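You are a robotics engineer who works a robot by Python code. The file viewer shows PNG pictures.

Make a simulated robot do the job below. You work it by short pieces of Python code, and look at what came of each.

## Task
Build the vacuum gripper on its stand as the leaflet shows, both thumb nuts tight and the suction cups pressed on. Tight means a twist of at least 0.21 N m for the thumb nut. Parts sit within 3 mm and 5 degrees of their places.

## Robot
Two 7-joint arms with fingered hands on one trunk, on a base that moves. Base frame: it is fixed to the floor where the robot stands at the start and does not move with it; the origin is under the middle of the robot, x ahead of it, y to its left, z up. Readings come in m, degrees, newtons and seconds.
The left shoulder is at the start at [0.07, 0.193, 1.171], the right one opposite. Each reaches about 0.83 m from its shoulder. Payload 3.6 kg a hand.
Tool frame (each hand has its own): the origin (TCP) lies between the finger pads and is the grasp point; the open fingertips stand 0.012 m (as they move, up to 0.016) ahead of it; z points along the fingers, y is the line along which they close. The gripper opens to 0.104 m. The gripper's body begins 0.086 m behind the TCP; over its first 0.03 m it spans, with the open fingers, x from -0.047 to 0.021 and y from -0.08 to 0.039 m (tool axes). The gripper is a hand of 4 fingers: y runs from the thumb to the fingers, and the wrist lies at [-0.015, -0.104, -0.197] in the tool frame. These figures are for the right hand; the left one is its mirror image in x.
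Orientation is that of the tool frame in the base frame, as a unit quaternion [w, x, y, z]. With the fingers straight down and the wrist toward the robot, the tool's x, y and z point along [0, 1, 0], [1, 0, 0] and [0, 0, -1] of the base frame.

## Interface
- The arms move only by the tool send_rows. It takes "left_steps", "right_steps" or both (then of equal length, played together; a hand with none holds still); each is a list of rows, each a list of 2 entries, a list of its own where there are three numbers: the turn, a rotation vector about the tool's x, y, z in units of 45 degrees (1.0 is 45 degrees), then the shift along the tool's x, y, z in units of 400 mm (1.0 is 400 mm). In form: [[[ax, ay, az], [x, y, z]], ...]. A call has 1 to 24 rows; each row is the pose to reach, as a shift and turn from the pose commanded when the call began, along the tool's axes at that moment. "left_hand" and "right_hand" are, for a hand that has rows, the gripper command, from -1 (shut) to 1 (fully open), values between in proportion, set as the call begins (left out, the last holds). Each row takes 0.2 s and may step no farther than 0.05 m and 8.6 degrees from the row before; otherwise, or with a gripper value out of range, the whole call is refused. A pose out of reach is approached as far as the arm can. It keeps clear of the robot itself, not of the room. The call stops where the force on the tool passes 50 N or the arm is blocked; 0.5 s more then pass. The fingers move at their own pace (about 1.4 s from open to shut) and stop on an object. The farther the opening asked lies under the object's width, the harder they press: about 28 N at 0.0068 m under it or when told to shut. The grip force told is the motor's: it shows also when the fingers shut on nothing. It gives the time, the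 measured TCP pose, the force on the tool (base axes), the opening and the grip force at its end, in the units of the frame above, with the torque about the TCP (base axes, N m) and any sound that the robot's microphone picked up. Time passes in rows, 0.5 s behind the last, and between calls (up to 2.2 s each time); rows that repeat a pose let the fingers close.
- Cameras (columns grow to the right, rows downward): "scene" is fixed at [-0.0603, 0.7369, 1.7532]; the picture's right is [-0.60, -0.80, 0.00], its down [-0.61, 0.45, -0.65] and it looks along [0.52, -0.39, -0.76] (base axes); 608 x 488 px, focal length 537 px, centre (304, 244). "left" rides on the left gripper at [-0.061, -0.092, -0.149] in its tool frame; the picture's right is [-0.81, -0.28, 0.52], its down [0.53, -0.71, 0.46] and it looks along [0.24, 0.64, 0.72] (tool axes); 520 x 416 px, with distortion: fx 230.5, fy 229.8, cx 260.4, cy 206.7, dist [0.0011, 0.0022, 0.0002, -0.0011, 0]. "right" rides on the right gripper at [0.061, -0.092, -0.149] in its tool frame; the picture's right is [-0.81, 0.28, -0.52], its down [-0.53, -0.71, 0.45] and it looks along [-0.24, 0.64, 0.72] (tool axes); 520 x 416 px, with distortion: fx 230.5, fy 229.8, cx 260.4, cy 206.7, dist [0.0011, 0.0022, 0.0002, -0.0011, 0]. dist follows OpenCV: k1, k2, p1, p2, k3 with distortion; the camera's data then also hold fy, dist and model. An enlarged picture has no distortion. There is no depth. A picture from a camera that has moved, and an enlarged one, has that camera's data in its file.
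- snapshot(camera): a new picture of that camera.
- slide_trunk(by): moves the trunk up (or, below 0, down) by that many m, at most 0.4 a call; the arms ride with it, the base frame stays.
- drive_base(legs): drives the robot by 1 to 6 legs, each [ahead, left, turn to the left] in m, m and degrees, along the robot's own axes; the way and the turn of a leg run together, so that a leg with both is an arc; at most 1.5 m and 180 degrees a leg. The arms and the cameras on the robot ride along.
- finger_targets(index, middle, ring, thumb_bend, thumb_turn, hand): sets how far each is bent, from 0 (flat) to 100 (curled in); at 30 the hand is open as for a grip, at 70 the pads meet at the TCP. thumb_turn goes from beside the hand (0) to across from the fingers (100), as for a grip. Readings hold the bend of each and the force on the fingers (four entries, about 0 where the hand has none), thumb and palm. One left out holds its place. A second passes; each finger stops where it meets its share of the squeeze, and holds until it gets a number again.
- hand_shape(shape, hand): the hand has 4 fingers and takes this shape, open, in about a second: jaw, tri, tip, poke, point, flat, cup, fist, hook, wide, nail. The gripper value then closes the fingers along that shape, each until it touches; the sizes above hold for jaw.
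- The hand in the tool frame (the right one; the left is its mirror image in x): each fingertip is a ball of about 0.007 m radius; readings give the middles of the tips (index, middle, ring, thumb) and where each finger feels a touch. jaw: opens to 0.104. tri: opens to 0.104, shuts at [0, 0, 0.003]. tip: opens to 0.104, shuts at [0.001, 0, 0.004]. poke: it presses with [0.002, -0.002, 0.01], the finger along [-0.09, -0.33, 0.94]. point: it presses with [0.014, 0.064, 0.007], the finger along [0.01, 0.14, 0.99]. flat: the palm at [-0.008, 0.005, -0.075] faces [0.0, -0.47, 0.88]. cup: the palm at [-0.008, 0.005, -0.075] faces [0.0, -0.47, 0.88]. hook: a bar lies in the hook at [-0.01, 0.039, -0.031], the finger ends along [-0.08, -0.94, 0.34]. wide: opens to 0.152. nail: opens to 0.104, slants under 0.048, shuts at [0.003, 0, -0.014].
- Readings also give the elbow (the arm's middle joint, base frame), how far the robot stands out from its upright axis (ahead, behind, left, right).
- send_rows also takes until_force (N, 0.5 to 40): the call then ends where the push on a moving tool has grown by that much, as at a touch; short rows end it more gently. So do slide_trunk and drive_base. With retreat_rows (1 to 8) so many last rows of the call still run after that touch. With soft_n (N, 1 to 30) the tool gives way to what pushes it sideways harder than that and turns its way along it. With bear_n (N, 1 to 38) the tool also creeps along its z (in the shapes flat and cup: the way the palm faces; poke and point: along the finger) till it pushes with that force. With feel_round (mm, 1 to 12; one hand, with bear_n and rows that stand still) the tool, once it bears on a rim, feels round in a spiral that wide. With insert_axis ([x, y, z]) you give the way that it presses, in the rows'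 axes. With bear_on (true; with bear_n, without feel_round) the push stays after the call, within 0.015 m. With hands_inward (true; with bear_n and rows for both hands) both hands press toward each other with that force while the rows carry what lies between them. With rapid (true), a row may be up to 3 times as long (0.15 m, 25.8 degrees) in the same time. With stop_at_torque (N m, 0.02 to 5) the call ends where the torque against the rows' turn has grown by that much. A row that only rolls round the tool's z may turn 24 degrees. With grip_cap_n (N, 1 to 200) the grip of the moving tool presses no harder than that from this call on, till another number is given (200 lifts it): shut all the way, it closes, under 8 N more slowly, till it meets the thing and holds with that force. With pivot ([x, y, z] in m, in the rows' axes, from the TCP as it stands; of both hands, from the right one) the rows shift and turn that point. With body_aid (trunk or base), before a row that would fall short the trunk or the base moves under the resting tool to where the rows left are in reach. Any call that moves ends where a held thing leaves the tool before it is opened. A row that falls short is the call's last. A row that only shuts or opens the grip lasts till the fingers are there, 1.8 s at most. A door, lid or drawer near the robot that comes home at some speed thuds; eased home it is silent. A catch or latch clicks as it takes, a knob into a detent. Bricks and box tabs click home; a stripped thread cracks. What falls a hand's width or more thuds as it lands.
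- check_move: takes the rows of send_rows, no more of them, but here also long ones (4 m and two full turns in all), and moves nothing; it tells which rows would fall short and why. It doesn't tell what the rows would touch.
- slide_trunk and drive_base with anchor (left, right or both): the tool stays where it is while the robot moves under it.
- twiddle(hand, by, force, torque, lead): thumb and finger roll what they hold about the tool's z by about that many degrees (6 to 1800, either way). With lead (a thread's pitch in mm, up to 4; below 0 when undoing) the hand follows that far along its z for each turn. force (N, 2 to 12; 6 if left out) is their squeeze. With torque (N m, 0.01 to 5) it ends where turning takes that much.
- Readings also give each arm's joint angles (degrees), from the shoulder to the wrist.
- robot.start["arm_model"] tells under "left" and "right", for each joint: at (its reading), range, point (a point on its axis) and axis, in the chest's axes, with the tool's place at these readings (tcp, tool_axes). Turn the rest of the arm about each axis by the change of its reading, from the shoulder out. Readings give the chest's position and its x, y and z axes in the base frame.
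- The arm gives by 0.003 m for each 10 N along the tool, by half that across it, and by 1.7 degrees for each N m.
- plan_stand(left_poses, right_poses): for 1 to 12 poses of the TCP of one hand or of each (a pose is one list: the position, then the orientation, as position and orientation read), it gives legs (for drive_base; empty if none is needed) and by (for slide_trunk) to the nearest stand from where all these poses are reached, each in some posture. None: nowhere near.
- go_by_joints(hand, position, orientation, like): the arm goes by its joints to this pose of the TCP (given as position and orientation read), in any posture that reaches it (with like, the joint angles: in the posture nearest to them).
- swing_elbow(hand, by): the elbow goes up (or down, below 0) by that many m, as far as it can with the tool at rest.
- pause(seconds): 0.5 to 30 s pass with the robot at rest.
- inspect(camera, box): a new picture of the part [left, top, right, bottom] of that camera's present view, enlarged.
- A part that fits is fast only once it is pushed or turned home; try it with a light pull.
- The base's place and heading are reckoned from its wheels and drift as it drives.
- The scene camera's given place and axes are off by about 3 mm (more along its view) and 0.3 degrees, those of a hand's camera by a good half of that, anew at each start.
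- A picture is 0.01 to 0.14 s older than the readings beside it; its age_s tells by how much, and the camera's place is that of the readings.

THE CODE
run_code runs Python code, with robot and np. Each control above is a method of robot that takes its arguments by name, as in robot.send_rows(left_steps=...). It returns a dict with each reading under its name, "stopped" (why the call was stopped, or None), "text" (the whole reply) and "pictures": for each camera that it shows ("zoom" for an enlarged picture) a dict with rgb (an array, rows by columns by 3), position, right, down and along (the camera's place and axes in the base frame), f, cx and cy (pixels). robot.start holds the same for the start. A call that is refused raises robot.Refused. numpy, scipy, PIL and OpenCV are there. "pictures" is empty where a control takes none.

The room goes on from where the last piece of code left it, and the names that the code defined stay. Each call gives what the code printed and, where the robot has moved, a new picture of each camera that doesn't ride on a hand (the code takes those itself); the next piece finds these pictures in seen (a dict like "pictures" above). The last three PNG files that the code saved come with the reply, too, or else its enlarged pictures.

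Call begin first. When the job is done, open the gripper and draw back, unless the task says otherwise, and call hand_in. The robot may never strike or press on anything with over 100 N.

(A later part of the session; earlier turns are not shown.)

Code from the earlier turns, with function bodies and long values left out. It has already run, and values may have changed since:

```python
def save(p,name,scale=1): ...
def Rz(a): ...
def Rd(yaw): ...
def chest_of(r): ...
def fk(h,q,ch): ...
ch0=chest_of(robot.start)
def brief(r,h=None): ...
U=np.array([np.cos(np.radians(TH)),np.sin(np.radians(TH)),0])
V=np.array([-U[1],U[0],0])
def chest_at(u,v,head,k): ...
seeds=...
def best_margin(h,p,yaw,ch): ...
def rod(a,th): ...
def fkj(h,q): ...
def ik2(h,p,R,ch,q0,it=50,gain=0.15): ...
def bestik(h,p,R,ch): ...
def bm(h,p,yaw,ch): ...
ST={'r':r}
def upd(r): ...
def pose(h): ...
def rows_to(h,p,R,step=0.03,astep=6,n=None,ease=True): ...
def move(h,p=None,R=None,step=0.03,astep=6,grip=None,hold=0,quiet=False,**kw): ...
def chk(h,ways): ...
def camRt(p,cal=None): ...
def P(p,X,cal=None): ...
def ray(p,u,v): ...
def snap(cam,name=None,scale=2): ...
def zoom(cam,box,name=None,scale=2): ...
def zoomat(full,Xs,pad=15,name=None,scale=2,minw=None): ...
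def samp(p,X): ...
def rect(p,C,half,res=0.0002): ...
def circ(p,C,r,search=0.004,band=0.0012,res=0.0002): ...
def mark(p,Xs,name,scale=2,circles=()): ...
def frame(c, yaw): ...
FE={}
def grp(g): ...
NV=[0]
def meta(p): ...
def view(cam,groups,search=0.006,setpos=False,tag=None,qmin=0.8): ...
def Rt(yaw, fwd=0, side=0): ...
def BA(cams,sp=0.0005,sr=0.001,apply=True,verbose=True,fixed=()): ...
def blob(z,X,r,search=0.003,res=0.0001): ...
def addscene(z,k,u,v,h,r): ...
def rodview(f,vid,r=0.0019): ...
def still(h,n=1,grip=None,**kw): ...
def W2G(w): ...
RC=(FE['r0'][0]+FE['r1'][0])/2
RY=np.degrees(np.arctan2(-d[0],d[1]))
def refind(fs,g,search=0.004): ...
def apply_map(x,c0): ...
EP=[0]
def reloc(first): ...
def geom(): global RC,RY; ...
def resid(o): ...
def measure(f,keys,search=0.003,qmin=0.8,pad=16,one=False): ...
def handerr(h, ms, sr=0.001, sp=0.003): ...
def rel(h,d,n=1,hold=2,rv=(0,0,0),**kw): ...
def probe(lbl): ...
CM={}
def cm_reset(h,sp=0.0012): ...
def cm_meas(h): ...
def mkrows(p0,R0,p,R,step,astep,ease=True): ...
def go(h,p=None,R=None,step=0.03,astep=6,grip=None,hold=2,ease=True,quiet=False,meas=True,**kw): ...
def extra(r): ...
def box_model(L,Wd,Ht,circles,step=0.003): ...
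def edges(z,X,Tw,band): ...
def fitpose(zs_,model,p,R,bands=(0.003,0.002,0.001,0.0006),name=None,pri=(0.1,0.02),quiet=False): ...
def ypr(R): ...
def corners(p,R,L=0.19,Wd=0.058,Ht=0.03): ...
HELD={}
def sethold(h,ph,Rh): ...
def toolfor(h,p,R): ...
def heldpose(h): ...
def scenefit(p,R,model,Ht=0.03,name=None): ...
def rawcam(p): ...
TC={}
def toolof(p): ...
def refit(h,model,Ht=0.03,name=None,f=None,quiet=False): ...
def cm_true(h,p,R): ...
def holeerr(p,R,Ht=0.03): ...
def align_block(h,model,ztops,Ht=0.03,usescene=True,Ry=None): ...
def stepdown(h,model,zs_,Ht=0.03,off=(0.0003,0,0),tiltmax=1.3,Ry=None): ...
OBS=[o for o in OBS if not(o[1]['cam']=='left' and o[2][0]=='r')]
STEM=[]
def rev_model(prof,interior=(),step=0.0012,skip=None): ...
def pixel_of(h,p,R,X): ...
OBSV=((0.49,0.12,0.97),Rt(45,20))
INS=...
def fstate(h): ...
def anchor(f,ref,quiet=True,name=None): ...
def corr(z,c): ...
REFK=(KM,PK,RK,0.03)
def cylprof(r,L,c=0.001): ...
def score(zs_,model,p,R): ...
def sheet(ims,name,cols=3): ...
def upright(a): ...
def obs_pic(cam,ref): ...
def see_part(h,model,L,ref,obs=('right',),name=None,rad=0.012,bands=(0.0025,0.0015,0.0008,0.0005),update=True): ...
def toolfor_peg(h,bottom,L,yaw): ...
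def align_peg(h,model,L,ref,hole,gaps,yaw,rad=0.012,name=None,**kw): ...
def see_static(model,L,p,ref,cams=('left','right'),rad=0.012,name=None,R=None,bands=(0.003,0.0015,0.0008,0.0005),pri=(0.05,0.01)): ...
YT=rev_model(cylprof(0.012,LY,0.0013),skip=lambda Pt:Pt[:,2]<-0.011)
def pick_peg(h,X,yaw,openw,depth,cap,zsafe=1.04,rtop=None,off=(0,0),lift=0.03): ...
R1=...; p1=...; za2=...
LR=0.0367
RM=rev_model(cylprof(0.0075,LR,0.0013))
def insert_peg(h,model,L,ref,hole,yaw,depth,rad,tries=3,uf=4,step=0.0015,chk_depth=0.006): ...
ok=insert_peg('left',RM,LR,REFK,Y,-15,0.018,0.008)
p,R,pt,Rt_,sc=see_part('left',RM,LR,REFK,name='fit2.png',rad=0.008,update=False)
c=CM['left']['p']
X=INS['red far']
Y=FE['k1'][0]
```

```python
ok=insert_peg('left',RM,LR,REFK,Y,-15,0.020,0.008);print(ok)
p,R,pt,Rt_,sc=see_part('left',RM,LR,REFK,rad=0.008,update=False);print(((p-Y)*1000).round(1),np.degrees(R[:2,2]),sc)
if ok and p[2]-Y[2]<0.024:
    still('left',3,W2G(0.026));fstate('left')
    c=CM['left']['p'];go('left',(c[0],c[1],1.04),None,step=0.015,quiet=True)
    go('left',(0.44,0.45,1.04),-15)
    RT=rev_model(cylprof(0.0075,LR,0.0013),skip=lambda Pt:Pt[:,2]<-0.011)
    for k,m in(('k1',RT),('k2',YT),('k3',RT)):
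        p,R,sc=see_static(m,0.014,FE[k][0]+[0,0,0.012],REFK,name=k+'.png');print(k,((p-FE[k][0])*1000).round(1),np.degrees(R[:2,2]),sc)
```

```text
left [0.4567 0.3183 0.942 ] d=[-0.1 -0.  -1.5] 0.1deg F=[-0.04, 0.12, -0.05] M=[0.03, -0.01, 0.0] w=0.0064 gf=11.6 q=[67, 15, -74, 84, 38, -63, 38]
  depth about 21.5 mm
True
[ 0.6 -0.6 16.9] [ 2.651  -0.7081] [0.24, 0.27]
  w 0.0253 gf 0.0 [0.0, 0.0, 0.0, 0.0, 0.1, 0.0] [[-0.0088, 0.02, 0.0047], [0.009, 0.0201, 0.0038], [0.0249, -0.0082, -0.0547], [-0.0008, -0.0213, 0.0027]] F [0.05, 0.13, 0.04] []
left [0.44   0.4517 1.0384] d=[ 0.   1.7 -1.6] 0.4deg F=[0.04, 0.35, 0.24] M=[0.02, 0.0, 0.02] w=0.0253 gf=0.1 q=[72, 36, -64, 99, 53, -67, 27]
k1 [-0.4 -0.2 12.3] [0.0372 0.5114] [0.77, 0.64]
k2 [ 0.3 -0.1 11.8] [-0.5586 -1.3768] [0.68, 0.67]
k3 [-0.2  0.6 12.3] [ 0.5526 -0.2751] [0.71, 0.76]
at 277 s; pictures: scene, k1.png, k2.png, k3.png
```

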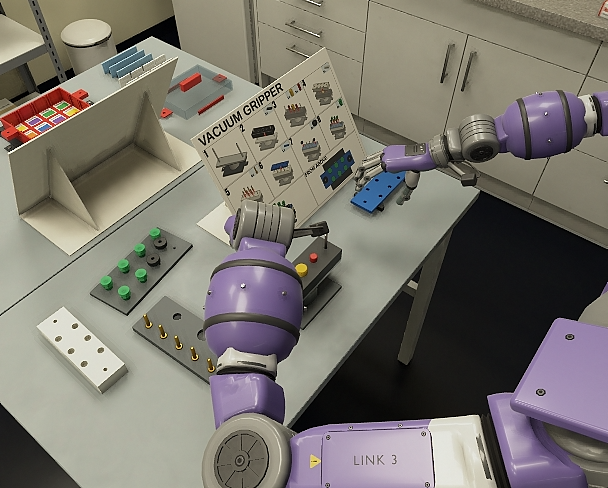

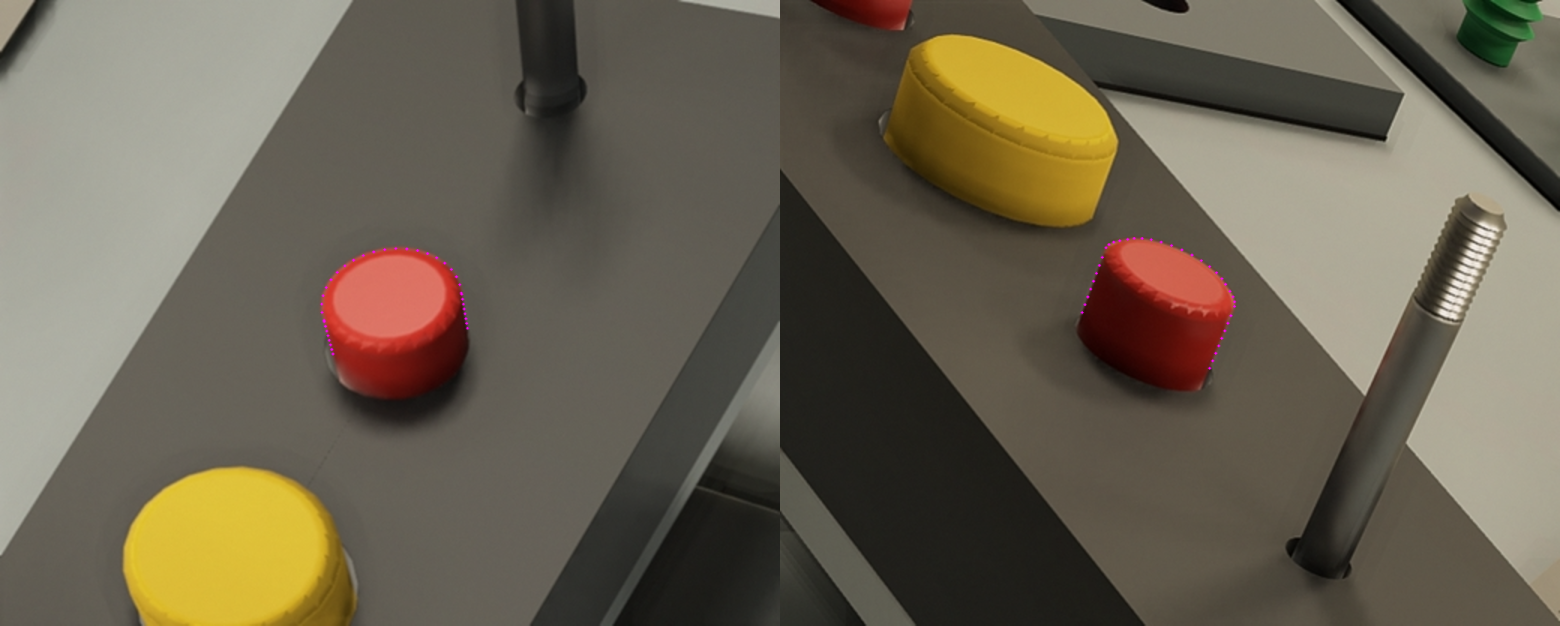

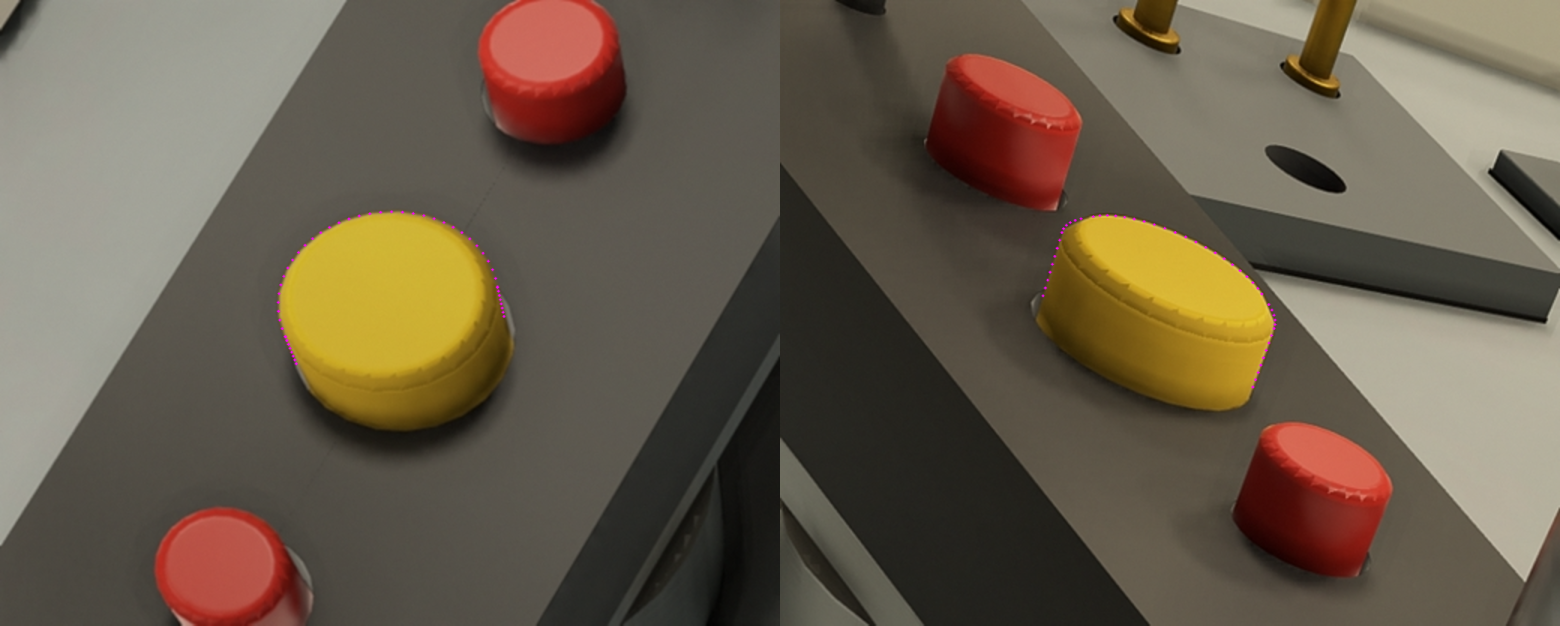

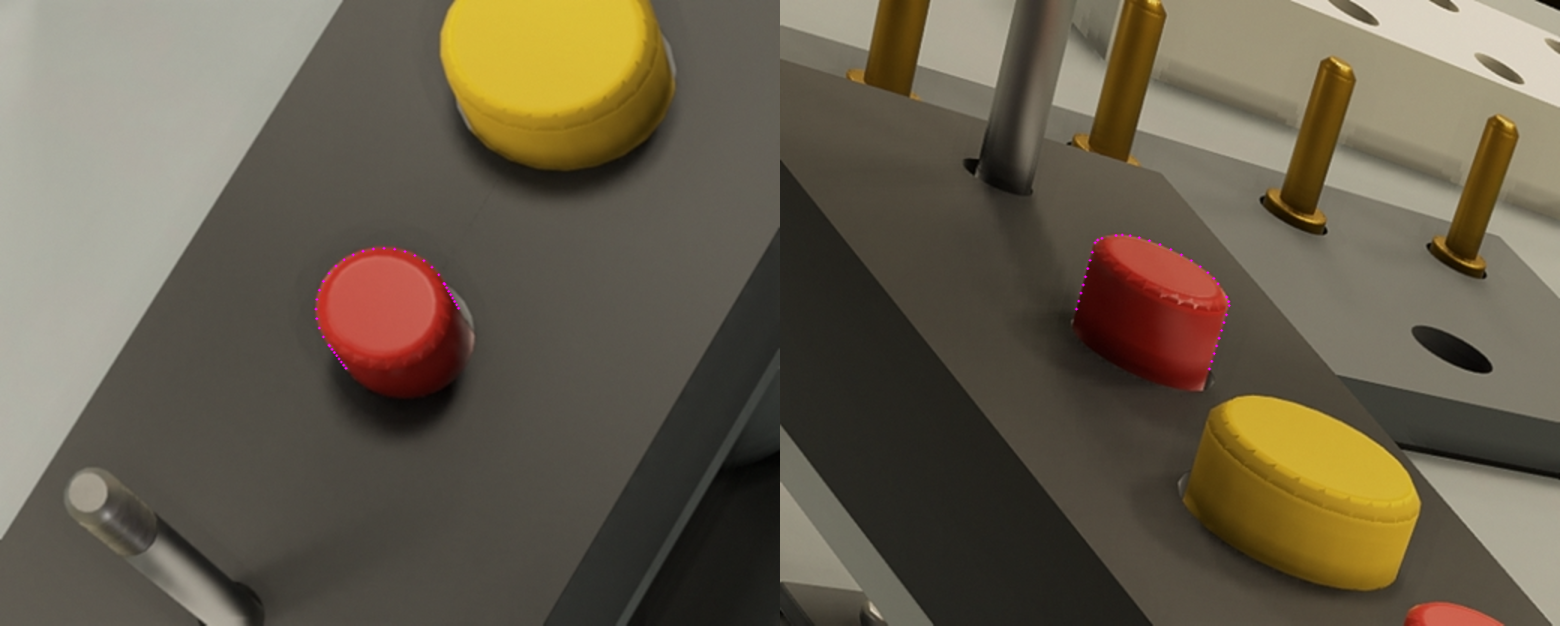

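```python
r=upd(robot.hand_shape(shape='poke',hand='left'));fstate('left')
def poke_at(h,X,yaw,force,over=0.008,zs=None):
    tip=np.array(ST['r'][h+'_fingertips'][0])+[0,0,0.007]
    tp=np.array(X)-Rd(yaw)@tip
    go(h,tp+[0,0,0.012],yaw,step=0.015,quiet=True)
    r=go(h,tp-[0,0,over],yaw,step=0.0015,ease=False,until_force=force,meas=False)
    pt,Rt_=pose(h);print('   tip bottom z',(pt+Rt_@(np.array(r[h+'_fingertips'][0])))[2]-0.007,r[h+'_finger forces'],[e for e in extra(r) if 'allow a turn' not in e])
    go(h,tp+[0,0,0.02],yaw,step=0.01,quiet=True)
go('left',(FE['k3'][0][0],FE['k3'][0][1],1.03),-15,quiet=True)
for k in('k3','k2','k1'): poke_at('left',FE[k][0]+[0,0,0.012],-15,8)
c=CM['left']['p'];go('left',(c[0],c[1],1.04),None,step=0.015,quiet=True)
go('left',(0.44,0.45,1.04),-15)
for k,m in(('k1',RT),('k2',YT),('k3',RT)):
    p,R,sc=see_static(m,0.014,FE[k][0]+[0,0,0.012],REFK,name='fit.png');print(k,((p-FE[k][0])*1000).round(1),np.degrees(R[:2,2]),sc)
```

```text
w 0.0 gf 0.1 [0.0, 0.0, 0.1, 0.0, 0.0, 0.0] [[-0.0028, 0.0044, 0.004], [0.0094, -0.0032, -0.0451], [0.0252, -0.0065, -0.0501], [-0.0097, -0.0002, -0.0373]] F [-0.6, -0.4, 0.1] []
left [0.4394 0.3914 0.9517] d=[ 1.2 -2.   9.2] 0.3deg F=[-0.3, 0.1, 1.9] M=[0.0, 0.0, -0.03] w=0.0 gf=0.1 q=[65, 29, -71, 94, 40, -60, 35] STOP: stopped in row 13 (left hand): the force on the tool changed by as much as was asked; the commanded pose now lies on the row's line, as far along as the tool got
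   tip bottom z 0.9420058177949493 [1.5, 0.0, 0.0, 0.0, 0.1, 0.1] ["stopped in row 13 (left hand): the force on the tool changed by as much as was asked; the commanded pose now lies on the row's line, as far along as the tool got"]
left [0.4485 0.3573 0.9506] d=[1.1 0.4 8.3] 0.6deg F=[0.2, 0.5, 0.3] M=[0.02, 0.01, -0.01] w=0.0 gf=0.1 q=[65, 23, -71, 91, 37, -62, 37] STOP: stopped in row 13 (left hand): the force on the tool changed by as much as was asked; the commanded pose now lies on the row's line, as far along as the tool got
   tip bottom z 0.9405100674793752 [0.3, 0.0, 0.0, 0.0, 0.0, 0.0] ["stopped in row 13 (left hand): the force on the tool changed by as much as was asked; the commanded pose now lies on the row's line, as far along as the tool got"]
left [0.4564 0.3208 0.9501] d=[0.1 0.7 6.8] 0.1deg F=[-0.3, -0.1, 1.0] M=[-0.04, 0.07, -0.02] w=0.0 gf=0.0 q=[65, 16, -72, 87, 35, -64, 38] STOP: stopped in row 13 (left hand): the force on the tool changed by as much as was asked; the commanded pose now lies on the row's line, as far along as the tool got
   tip bottom z 0.9408 [1.1, 0.1, 0.1, 0.0, 0.1, 0.0] ["stopped in row 13 (left hand): the force on the tool changed by as much as was asked; the commanded pose now lies on the row's line, as far along as the tool got"]
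left [0.4398 0.4483 1.0386] d=[-0.2 -1.7 -1.4] 0.5deg F=[0.01, 0.32, 0.44] M=[0.01, -0.01, -0.03] w=0.0 gf=0.1 q=[69, 35, -61, 99, 51, -69, 27]
k1 [-0.4  0.3 12.3] [0.2068 0.5516] [0.72, 0.68]
k2 [ 0.2 -0.3 11.7] [-0.5964 -1.7192] [0.6, 0.68]
k3 [-0.2  0.5 12.3] [ 0.5213 -0.3137] [0.77, 0.8]
at 301 s; pictures: scene, fit.png
```

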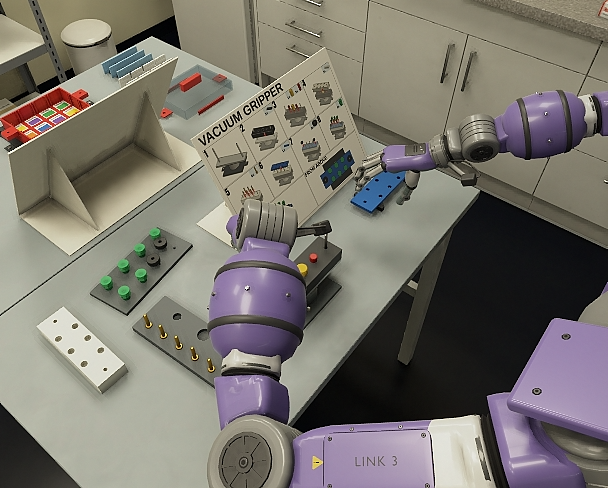

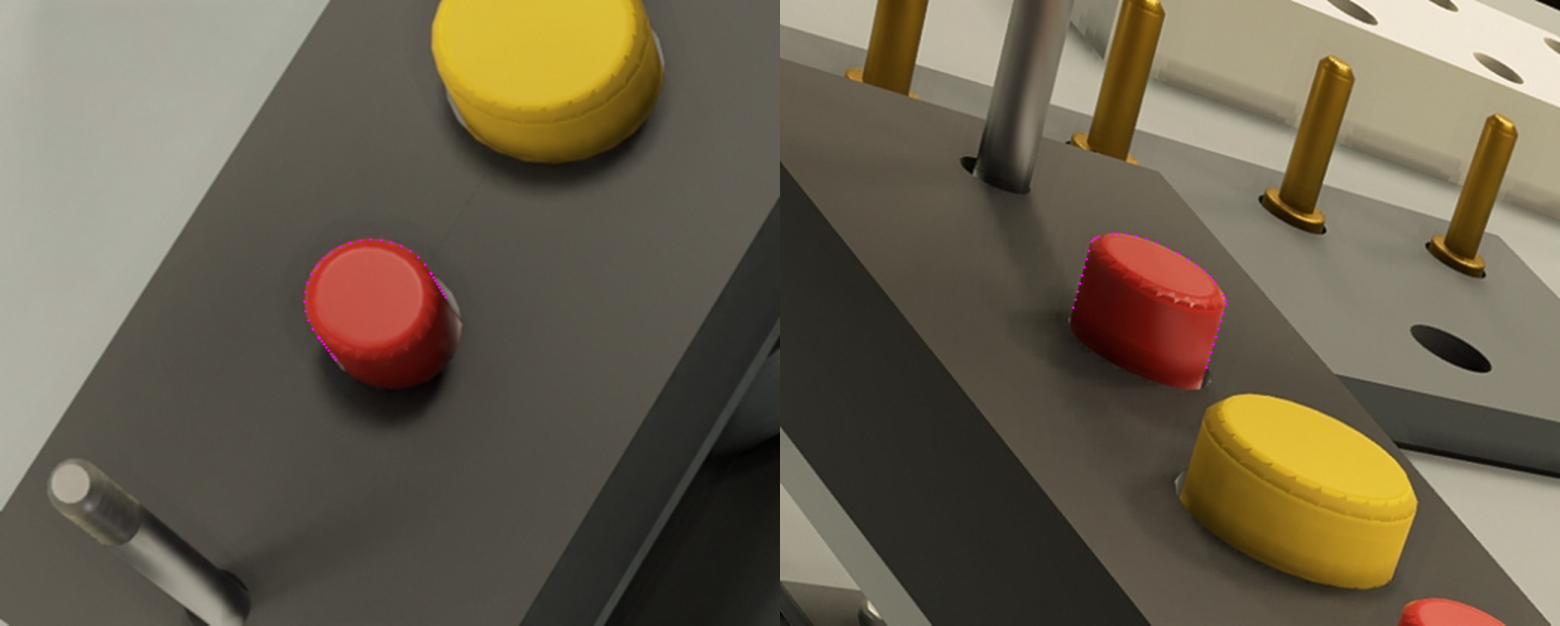

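```python
WC=(FE['w0'][0]+FE['w1'][0])/2;d=FE['w0'][0]-FE['w1'][0];WA=np.degrees(np.arctan2(d[1],d[0]));print(WC,WA)
r=ST['r'];b=np.array(r['robot x, y, heading'][:2]+[0]);print('now u,v',b@U,b@V,r['trunk travel left (down, up)'])
seeds['left']=[[72,36,-64,99,53,-67,27],[0,0,0,0,0,0,0],[60,40,-40,60,-20,-80,100],[70,30,-60,60,120,-60,-80]]
for k in (0,1,2):
  for u,v in ((0.12,0.25),(0.18,0.25),(0.15,0.35),(0.2,0.35),(0.2,0.45)):
    ch=chest_at(u,v,15,k)
    print(k,u,v,[bm('left',(WC[0],WC[1],z),y,ch) for y in (WA+90,WA-90) for z in (0.87,0.98)],[bm('left',(RC[0],RC[1],z),RY,ch) for z in (0.95,1.05)])
```

```text
[0.5881 0.7599 0.8797] 12.84510547854167
now u,v 0.024691500036703125 0.25020817297989584 [-0.526, 0.01]
0 0.12 0.25 ['21j6', '20j6', '--', '--'] ['15j4', '17j4']
0 0.18 0.25 ['22j6', '17j6', '23j4', '19j6'] ['6j4', '8j4']
0 0.15 0.35 ['21j6', '17j6', '26j4', '25j6'] ['20j2', '23j2']
0 0.2 0.35 ['20j6', '16j6', '38j6', '31j6'] ['15j2', '19j2']
0 0.2 0.45 ['19j6', '16j6', '44j6', '36j6'] ['0j2', '3j2']
1 0.12 0.25 ['9j4', '20j6', '--', '--'] ['20j4', '18j4']
1 0.18 0.25 ['22j6', '22j6', '--', '--'] ['11j4', '8j4']
1 0.15 0.35 ['19j6', '20j6', '--', '--'] ['21j2', '22j2']
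1 0.2 0.35 ['22j6', '19j6', '40j4', '33j6'] ['16j2', '18j2']
1 0.2 0.45 ['20j6', '18j6', '48j6', '39j6'] ['2j2', '2j2']
2 0.12 0.25 ['--', '--', '--', '--'] ['27j6', '25j4']
2 0.18 0.25 ['9j4', '22j6', '--', '--'] ['22j4', '15j4']
2 0.15 0.35 ['--', '9j4', '--', '--'] ['25j2', '23j2']
2 0.2 0.35 ['25j6', '22j6', '--', '--'] ['21j2', '19j2']
2 0.2 0.45 ['--', '18j6', '--', '31j4'] ['7j2', '4j2']
at 301 s; pictures: none, as the robot has not moved
```

```python
seeds['right']=[[66,22,-66,98,-150,85,-117],[0,0,0,0,0,0,0],[53,71,-69,104,-120,13,-167],[50,80,-55,120,-130,50,-130]]
BC=(FE['b0'][0]+FE['b1'][0])/2
T2=[('white','left',(WC[0],WC[1],0.87),WA-90),('standL','left',(RC[0],RC[1],0.96),RY),('stem near','left',STEM[5],-15),('stem far','left',STEM[0],-15),('cup0','left',FE['c0'][0],-25),('cup3','left',FE['c3'][0],-25),('r0','left',FE['r0'][0],-25),('r0+20','left',FE['r0'][0],20),('r0-60','left',FE['r0'][0],-60),('blue','right',BC,15),('standR','right',(RC[0],RC[1],0.99),RY)]
print([t[0] for t in T2])
for u,v in ((0.14,0.32),(0.16,0.35),(0.17,0.30)):
  for k in (0,1,2):
    ch=chest_at(u,v,15,k)
    b=bestik('right',OBSV[0],OBSV[1],ch)
    print(u,v,k,[bm(h,p,y,ch) for n,h,p,y in T2],b and (round(b[2].min()),b[2].argmin()+1))
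```

```text
['white', 'standL', 'stem near', 'stem far', 'cup0', 'cup3', 'r0', 'r0+20', 'r0-60', 'blue', 'standR']
0.14 0.32 0 ['--', '23j4', '--', '43j4', '--', '44j4', '27j2', '11j2', '33j2', '34j4', '--'] (11, np.int64(4))
0.14 0.32 1 ['--', '26j2', '7j4', '52j4', '--', '--', '28j2', '12j2', '33j2', '22j7', '2j4'] (17, np.int64(4))
0.14 0.32 2 ['--', '26j6', '22j4', '60j2', '--', '--', '29j2', '15j2', '32j2', '26j7', '14j4'] (23, np.int64(7))
0.16 0.35 0 ['32j6', '19j2', '--', '38j4', '21j2', '49j2', '21j2', '5j2', '27j2', '30j2', '--'] (14, np.int64(4))
0.16 0.35 1 ['--', '20j2', '3j4', '47j4', '--', '35j4', '22j2', '6j2', '28j2', '27j7', '--'] (20, np.int64(4))
0.16 0.35 2 ['--', '24j2', '18j4', '60j2', '--', '--', '23j2', '9j2', '27j2', '15j7', '8j4'] (23, np.int64(7))
0.17 0.3 0 ['29j6', '16j4', '--', '35j4', '34j2', '56j2', '23j4', '12j2', '28j4', '26j4', '--'] (4, np.int64(4))
0.17 0.3 1 ['--', '20j4', '2j4', '45j4', '--', '42j4', '27j4', '13j2', '32j4', '31j5', '--'] (10, np.int64(4))
0.17 0.3 2 ['--', '25j6', '17j4', '62j4', '--', '--', '32j2', '17j2', '37j2', '31j5', '9j4'] (18, np.int64(3))
at 301 s; pictures: none, as the robot has not moved
```

```python
print(chk('right',[((0.45,0.06,1.1),Rt(35)),((0.35,-0.03,1.17),Rt(35))]).split('\n')[0]);print(chk('left',[((0.38,0.56,1.17),-15)]).split('\n')[0])
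go('right',(0.45,0.06,1.1),Rt(35));go('right',(0.35,-0.03,1.17),Rt(35))
go('left',(0.38,0.56,1.17),-15)
upd(robot.hand_shape(shape='jaw',hand='left'))
r=upd(robot.drive_base(legs=[[0.145,0.05,0]],until_force=10));brief(r);print(r['robot x, y, heading'],extra(r))
r=upd(robot.slide_trunk(by=-0.06));brief(r);print(r['chest position'],extra(r))
cm_reset('left');cm_reset('right')
f=snap('left','l.png',1.5);fo=snap('right','r.png',1.5)
```

```text
right hand would fall short: row 2 (row 2: joint 7 at its end (1 is at the shoulder); short by 0.045 m and 0.0 degrees; another posture of the arm reaches the last pose; with body_aid the robot looks for a place from which the rows are in reach)
every row is in reach
right [0.4471 0.0599 1.0979] d=[-2.9 -0.1 -2.1] 0.5deg F=[-0.38, -0.35, 0.6] M=[-0.02, 0.02, -0.02] w=0.0787 gf=0.1 q=[69, 81, -58, 117, -103, 57, -162]
right [ 0.3725 -0.008   1.1529] d=[ 22.5  22.  -17.1] 0.3deg F=[-0.5, 0.5, -0.5] M=[-0.02, -0.01, 0.01] w=0.0787 gf=0.0 q=[114, 102, -93, 128, -89, 64, -172]
left [0.3802 0.5595 1.1679] d=[ 0.2 -0.5 -2.1] 0.5deg F=[-0.41, 0.01, 0.51] M=[0.0, 0.03, 0.0] w=0.0 gf=0.0 q=[78, 54, -50, 107, 73, -79, 16]
t=312.1 stopped=None
 left: p=[0.5048, 0.6437, 1.1683] yaw=-14.5 tilt=0.2 F=[-0.5, -1.3, 0.0] M=[-0.01, -0.02, 0.04] w=0.0969 gf=0.1 q=[78.5, 54.0, -50.5, 107.2, 73.1, -79.1, 16.8]
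 right: p=[0.4949, 0.0776, 1.1537] yaw=34.7 tilt=0.2 F=[0.7, -0.1, 1.2] M=[0.01, 0.01, -0.03] w=0.0787 gf=0.0 q=[114.6, 102.1, -93.2, 128.2, -89.9, 64.1, -172.7]
[0.0796, 0.3336, 14.9] []
t=313.4 stopped=None
 left: p=[0.5046, 0.6433, 1.1108] yaw=-14.5 tilt=0.2 F=[0.9, -1.1, -0.7] M=[0.02, 0.0, 0.0] w=0.0969 gf=0.1 q=[78.1, 51.7, -33.2, 116.2, 69.7, -89.8, 18.6]
 right: p=[0.4966, 0.0776, 1.0523] yaw=34.5 tilt=6.5 F=[0.8, -0.9, -0.1] M=[-0.01, -0.02, 0.02] w=0.0787 gf=0.1 q=[123.0, 105.2, -95.0, 131.3, -90.2, 66.2, -172.1]
[0.1112, 0.3412, 1.2442] []
at 314 s; pictures: scene, l.png, r.png
```

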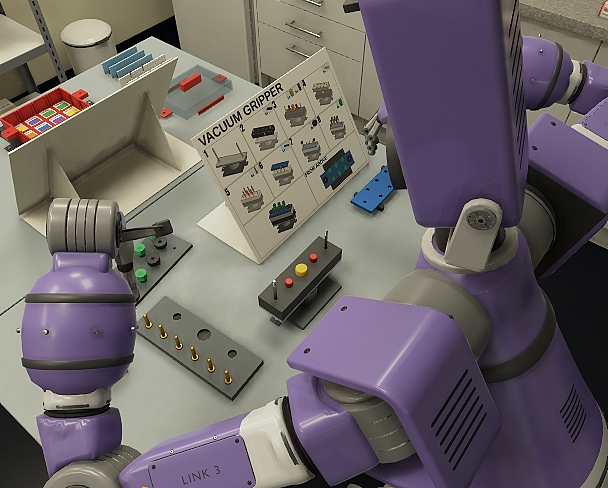

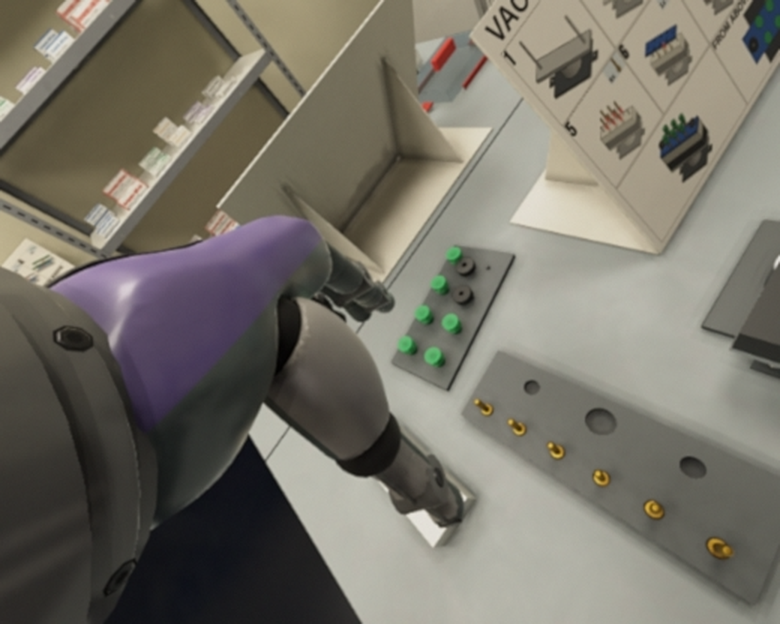

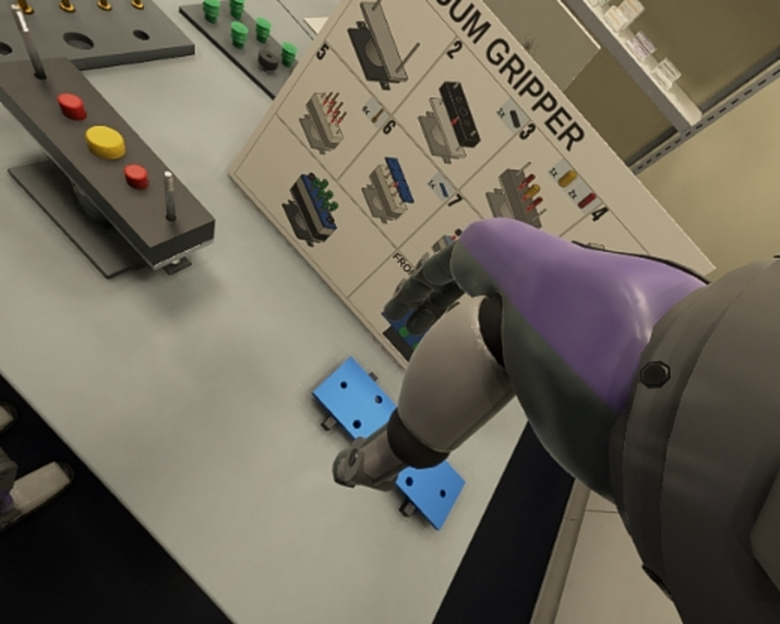

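```python
def okrows(h,ways):
    t=chk(h,ways).split('\n')[0]
    if not t.startswith('every'): print(h,t)
    return t.startswith('every')
def sgo(h,p,R,**kw):
    if np.isscalar(R): R=Rd(R)
    if not okrows(h,[(p,R)]): raise RuntimeError('not in reach')
    return go(h,p,R,**kw)
sgo('right',(0.54,0.06,1.12),Rt(15,10))
r=upd(robot.slide_trunk(by=-0.06));brief(r);print(r['chest position'],extra(r))
cm_reset('left');cm_reset('right')
for k in ('k1','k2','k3'): FE['J'+k[1]]=FE.pop(k)
OBS=[(o[0],o[1],'J'+o[2][1],o[3]) if o[2][0]=='k' else o for o in OBS]
EP[0]+=1; first=NV[0]+1
f=view('right','bc');rodview(f,NV[0])
for p,R in [((0.52,0.72,1.03),Rt(-5)),((0.55,0.80,1.02),Rt(-30)),((0.58,0.80,1.0),Rt(-55))]:
    sgo('left',p,R,hold=3); f=view('left','wc')
save(f,'l.png',1.5)
reloc(first);geom()
```

```text
right [0.5416 0.0611 1.1205] d=[1.6 1.1 0.5] 0.5deg F=[0.05, -0.17, -0.08] M=[0.01, 0.01, -0.02] w=0.0787 gf=0.0 q=[125, 109, -87, 134, -103, 62, -150]
t=319.6 stopped=None
 left: p=[0.5044, 0.6437, 1.0497] yaw=-14.5 tilt=0.1 F=[-0.4, -0.5, -0.2] M=[0.03, -0.03, 0.04] w=0.0969 gf=0.0 q=[80.9, 50.2, -26.8, 120.0, 69.2, -94.6, 19.5]
 right: p=[0.5404, 0.0605, 1.0617] yaw=15.2 tilt=9.7 F=[0.4, 0.2, 0.1] M=[0.04, 0.01, -0.01] w=0.0787 gf=0.0 q=[80.6, 122.6, -51.1, 137.3, -95.9, 37.6, -147.3]
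[0.13, 0.3455, 1.1809] []
view 27 right ['b0', 'b1', 'b2', 'b3', 'b4', 'b7', 'c1']
left [0.5195 0.7184 1.0277] d=[-0.5 -1.6 -2.3] 0.4deg F=[0.51, 0.08, 0.06] M=[0.0, -0.02, 0.01] w=0.0969 gf=0.1 q=[76, 55, -24, 112, 65, -89, 15]
view 28 left ['w0', 'w1', 'w2', 'w3', 'w4', 'w6', 'w7', 'c0', 'c1', 'c2', 'c3', 'c4', 'c5']
left [0.5485 0.8017 1.0204] d=[-1.5  1.7  0.4] 0.4deg F=[0.15, -0.21, -0.21] M=[0.01, -0.01, 0.0] w=0.0969 gf=0.0 q=[84, 51, -24, 80, 80, -90, -30]
view 29 left ['w0', 'w1', 'w2', 'w3', 'w4', 'w5', 'w6', 'w7', 'c0', 'c1', 'c2', 'c3', 'c4', 'c5']
left [0.5813 0.8007 1.0007] d=[1.3 0.7 0.7] 0.2deg F=[-0.03, 0.46, 0.21] M=[-0.01, 0.03, 0.01] w=0.0969 gf=0.0 q=[97, 39, -30, 51, 82, -99, -65]
view 30 left ['w0', 'w1', 'w2', 'w3', 'w4', 'w5', 'w6', 'w7', 'c0', 'c1', 'c2', 'c3', 'c4', 'c5']
reloc mm [-2.2926 -0.8824] deg 0.0019779521377592413 rms 0.6589030828932155 48
stand [0.445  0.3539 0.9801] 14.795227008345625
at 329 s; pictures: scene, l.png
```

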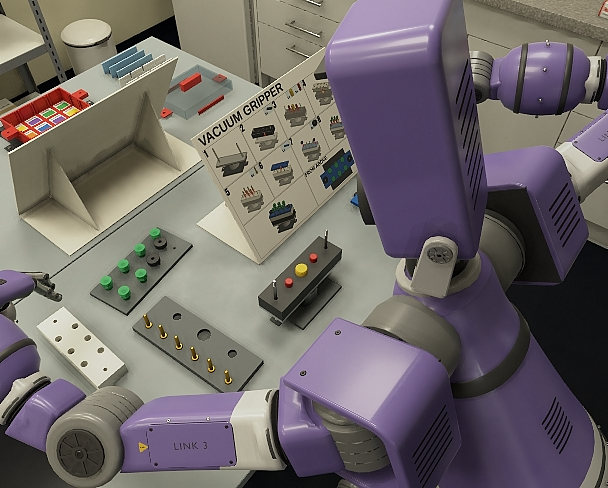

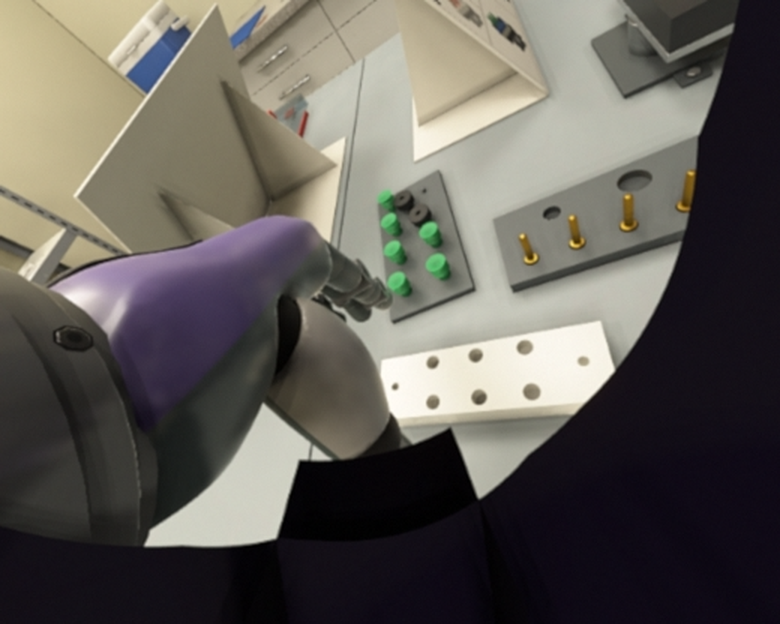

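```python
def camclear(h,q,ch):
    p,R,pts=fk(h,q,ch);c=p+R@TC[h][1];w=pts[5];e=pts[4];a=(e-w)/np.linalg.norm(e-w);s=(c-w)@a
    return round(float(np.linalg.norm(c-w-max(s,0)*a))*1000),round(float(s)*1000)
ch=chest_of(ST['r']);print('now',camclear('left',ST['r']['left_joint angles'],ch),'prev',camclear('left',[84,51,-24,80,80,-90,-30],ch),'start',camclear('left',robot.start['left_joint angles'],ch0))
sgo('left',(0.55,0.78,1.02),Rt(-5))
WC=(FE['w0'][0]+FE['w1'][0])/2;print(WC)
for y in (WA-90,WA+90):
    for z in (0.87,0.98):
        for s in seeds['left'][::2]+[seeds['left'][3],[70,60,-30,100,40,-90,130]]:
            q,e,mg=ik2('left',(WC[0],WC[1],z),Rd(y),ch,s)
            if e<1.5: print(round(y),z,q.round(),round(mg.min()),camclear('left',q,ch),fk('left',q,ch)[2][3])
print(chk('left',[((0.57,0.77,1.0),50),((WC[0],WC[1],0.98),WA+90),((WC[0],WC[1],0.87),WA+90)]))
```

```text
now (36, 83) prev (73, 54) start (91, 5)
left [0.5501 0.78   1.02  ] d=[0.1 0.  0. ] 0.2deg F=[-0.15, 0.41, 0.37] M=[-0.01, -0.02, 0.0] w=0.0969 gf=0.0 q=[79, 53, -25, 96, 66, -85, 3]
[0.5858 0.759  0.8797]
-77 0.87 [102.  35. -72.  34. 112. -88. -97.] 27 (56, 71) [0.3116 0.7548 1.1046]
-77 0.87 [103.  35. -78.  34. 117. -86. -97.] 29 (58, 70) [0.3119 0.7561 1.1099]
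-77 0.87 [103.  35. -75.  34. 115. -87. -97.] 28 (57, 70) [0.3118 0.7557 1.1079]
-77 0.98 [115.  39. -82.  42. 121. -92. -88.] 23 (46, 78) [0.3026 0.7729 1.1651]
-77 0.98 [115.  39. -81.  42. 120. -93. -88.] 22 (45, 79) [0.3027 0.7728 1.1636]
-77 0.98 [116.  40. -84.  42. 122. -92. -88.] 23 (46, 78) [0.3025 0.7731 1.1671]
103 0.87 [ 119.   30. -113.   72.   70.  -93.  132.] 22 (91, -67) [0.336  0.7393 1.1662]
103 0.87 [  73.  -10.   12.   72.  -54. -103.   67.] 12 (91, -50) [0.34   0.552  0.9738]
103 0.87 [ 117.   31. -109.   72.   67.  -95.  131.] 20 (91, -65) [0.3334 0.7419 1.1566]
103 0.87 [ 119.   30. -114.   72.   70.  -93.  132.] 22 (91, -67) [0.3362 0.739  1.1671]
103 0.98 [ 135.   31. -119.   75.   81.  -98.  128.] 17 (91, -65) [0.3254 0.7394 1.2419]
103 0.98 [  85.  -16.   20.   75.  -68. -107.   53.] 7 (91, -34) [0.377  0.5317 1.0301]
103 0.98 [ 135.   31. -119.   75.   81.  -98.  128.] 17 (91, -65) [0.3254 0.7395 1.2416]
103 0.98 [ 135.   31. -119.   75.   81.  -98.  128.] 17 (91, -65) [0.3254 0.7394 1.2419]
every row is in reach
left fingertips at the last pose, as now bent (base frame): [[0.579, 0.817, 0.867], [0.562, 0.815, 0.866], [0.545, 0.812, 0.87], [0.599, 0.702, 0.868]]
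at 335 s; pictures: scene
```

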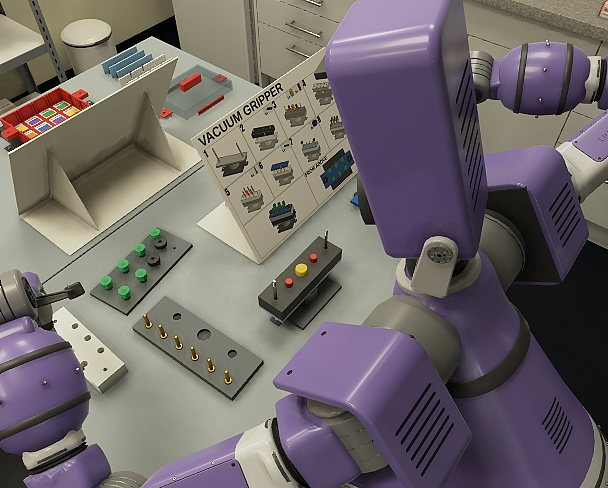

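```python
WY=WA+90
gp=WC+Rd(WY)@np.array([-0.004,0,0])
for p,y in (((0.565,0.77,1.02),35),((0.58,0.76,1.01),70),((gp[0],gp[1],0.99),WY)):
    r=sgo('left',p,y,grip=W2G(0.076));print(r['left_elbow'],camclear('left',r['left_joint angles'],chest_of(r)))
r=sgo('left',(gp[0],gp[1],0.93),WY,step=0.02,hold=3);print(r['left_elbow'])
WM=box_model(0.19,0.058,0.03,[(0,-0.078,0.00385),(0,0.078,0.00385)]+[(b,a,0.0064) for a in(-0.04,0,0.04) for b in(-0.018,0.018)])
f=snap('left','l.png',1.5);z=zoomat(f,corners(WC,Rz(WY)),pad=8);pw,Rw=fitpose([z],WM,WC,Rz(WY),name='fit.png');print(pw,WC,ypr(Rw),WY)
```

```text
left [0.5646 0.77   1.0194] d=[-0.4  0.  -0.6] 0.0deg F=[-0.05, 0.27, 0.14] M=[0.0, 0.03, 0.01] w=0.0739 gf=0.1 q=[83, 46, -31, 102, 39, -100, 46]
[0.2354, 0.7951, 1.0656] (91, -32)
left [0.5788 0.7605 1.0094] d=[-1.2  0.5 -0.6] 0.2deg F=[0.01, -0.09, -0.6] M=[0.03, 0.01, -0.03] w=0.0739 gf=0.2 q=[95, 39, -50, 93, 31, -115, 81]
[0.2864, 0.7731, 1.092] (91, -46)
left [0.5912 0.7609 0.9916] d=[1.5 1.  1.6] 0.2deg F=[0.16, 0.59, 0.13] M=[0.01, 0.01, 0.0] w=0.0739 gf=0.0 q=[115, 33, -83, 73, 54, -115, 119]
[0.3249, 0.7477, 1.1681] (91, -48)
left [0.5889 0.7608 0.9284] d=[-0.8  0.9 -1.6] 0.2deg F=[0.26, 0.1, -0.46] M=[-0.03, 0.02, 0.0] w=0.0739 gf=0.1 q=[115, 33, -93, 73, 59, -107, 125]
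[0.3289, 0.7503, 1.1537]
fit: 310/356 inliers, rms 0.056 mm
[0.5848 0.7589 0.8792] [0.5858 0.759  0.8797] yaw 102.77 about-long 0.01 about-short 0.07 102.84510547854167
at 346 s; pictures: scene, l.png, fit.png
```

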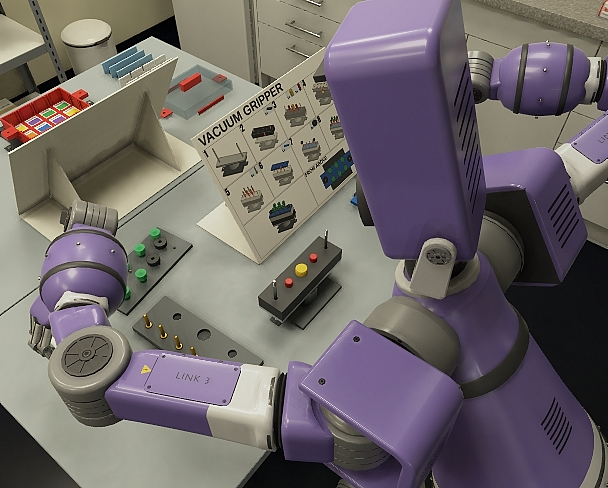

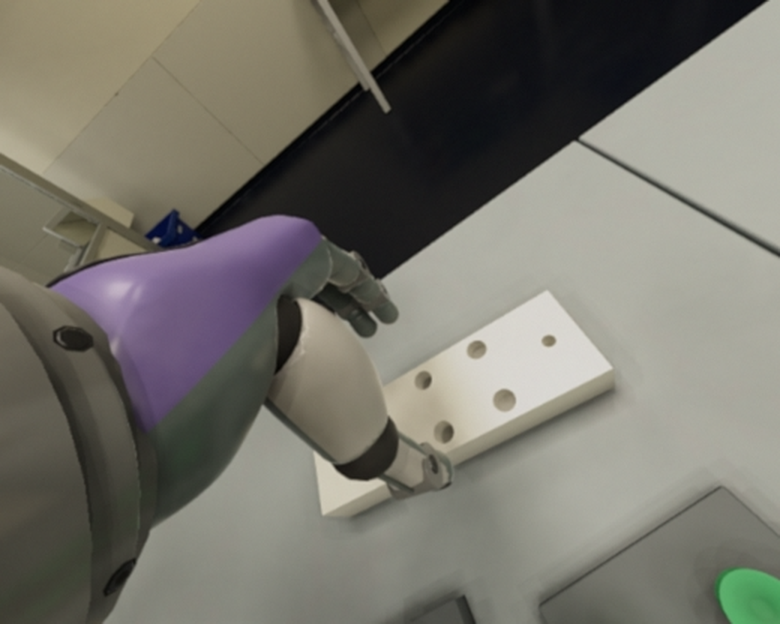

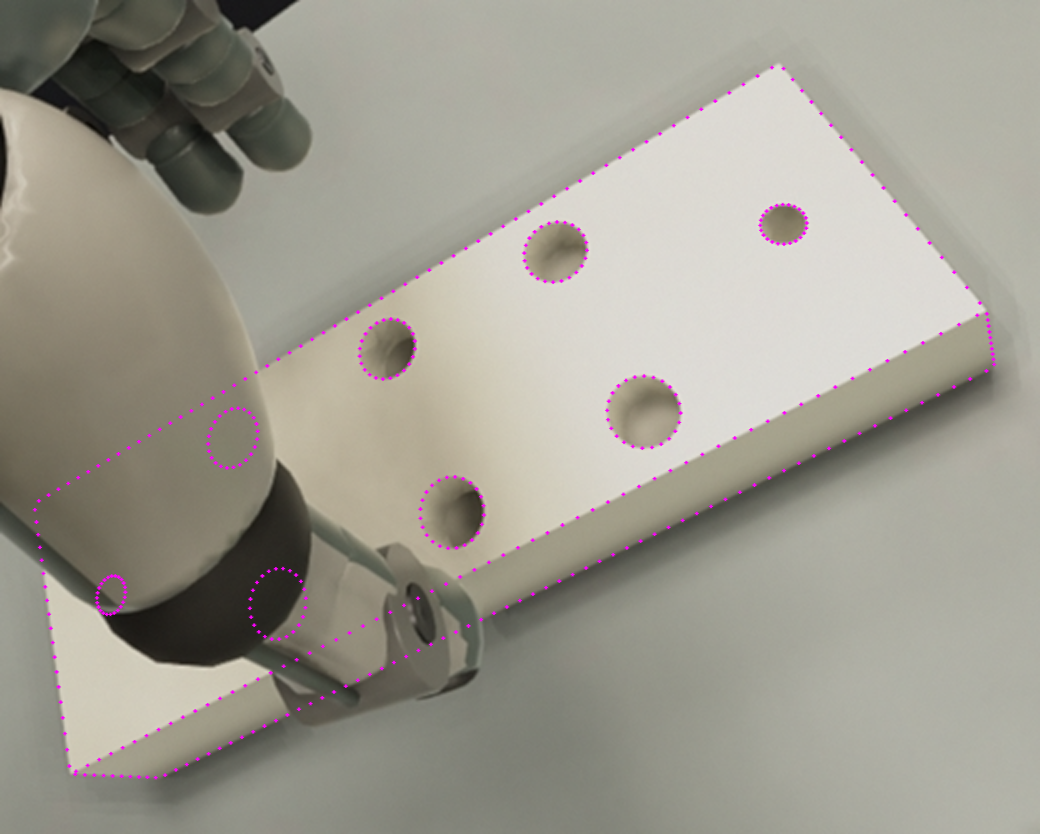

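```python
gp=pw+Rd(WY)@np.array([-0.003,0,0])
go('left',(gp[0],gp[1],0.897),WY,step=0.012,hold=3)
f=snap('left');z=zoomat(f,corners(WC,Rz(WY)),pad=8);pw2,Rw2=fitpose([z],WM,pw,Rw);print(pw2,ypr(Rw2))
assert np.linalg.norm(pw2-pw)<0.003 and score([z],WM,pw2,Rw2)>0.3
r=go('left',(gp[0],gp[1],0.870),WY,step=0.008,until_force=6);assert not r['stopped']
still('left',3,-1,grip_cap_n=28);fstate('left')
pt,Rt_=pose('left');HELD['left']=(Rt_.T@(pw2-pt),Rt_.T@Rw2)
go('left',(gp[0],gp[1],0.895),WY,step=0.006,hold=4);fstate('left')
f,ph,Rh=refit('left',WM,name='fit.png');print(ph,ypr(Rh),HELD['left'][0])
print(chk('left',[((gp[0],gp[1],0.97),WY),((0.57,0.74,1.0),60),((0.55,0.68,1.04),RY),((0.50,0.50,1.05),RY),((RC[0],RC[1],1.05),RY),((RC[0],RC[1],0.95),RY)]))
```

```text
left [0.5882 0.7605 0.8949] d=[ 0.5  0.9 -2.1] 0.2deg F=[0.33, -0.07, 0.3] M=[0.01, 0.01, 0.02] w=0.0739 gf=0.1 q=[111, 32, -95, 72, 58, -103, 126]
fit: 302/356 inliers, rms 0.050 mm
[0.587  0.7605 0.8796] yaw 102.80 about-long -0.01 about-short -0.13
left [0.5868 0.7594 0.87  ] d=[-0.9 -0.2  0. ] 0.3deg F=[-0.26, -0.12, -0.12] M=[0.03, 0.0, -0.01] w=0.0739 gf=0.1 q=[108, 32, -95, 70, 56, -101, 127]
  w 0.0471 gf 27.8 [15.0, 7.6, 4.2, 0.0, 27.2, 0.0] [[-0.0052, 0.0332, 0.0035], [0.0109, 0.034, 0.0043], [0.0261, 0.0341, -0.0002], [0.0001, -0.0334, 0.0029]] F [-0.28, 0.06, 0.09] []
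left [0.5884 0.7601 0.8943] d=[ 0.7  0.5 -0.7] 0.3deg F=[0.09, 0.24, -3.98] M=[0.01, 0.01, -0.02] w=0.0458 gf=28.6 q=[111, 32, -93, 72, 57, -103, 126]
  w 0.0458 gf 28.6 [15.6, 8.1, 4.5, 0.0, 28.1, 0.1] [[-0.0052, 0.0332, 0.0035], [0.0109, 0.034, 0.0043], [0.0265, 0.0332, -0.0005], [0.0001, -0.0334, 0.0029]] F [0.09, 0.24, -3.98] []
fit: 316/362 inliers, rms 0.054 mm
 slip [-0.56 -0.4  -0.79] [0.13 1.22 1.36]
[0.5872 0.7606 0.9034] yaw 104.38 about-long -0.26 about-short 1.02 [ 0.0003  0.0008 -0.0085]
every row is in reach
left fingertips at the last pose, as now bent (base frame): [[0.479, 0.357, 0.949], [0.476, 0.373, 0.949], [0.471, 0.388, 0.953], [0.414, 0.345, 0.95]]
at 353 s; pictures: scene, fit.png
```

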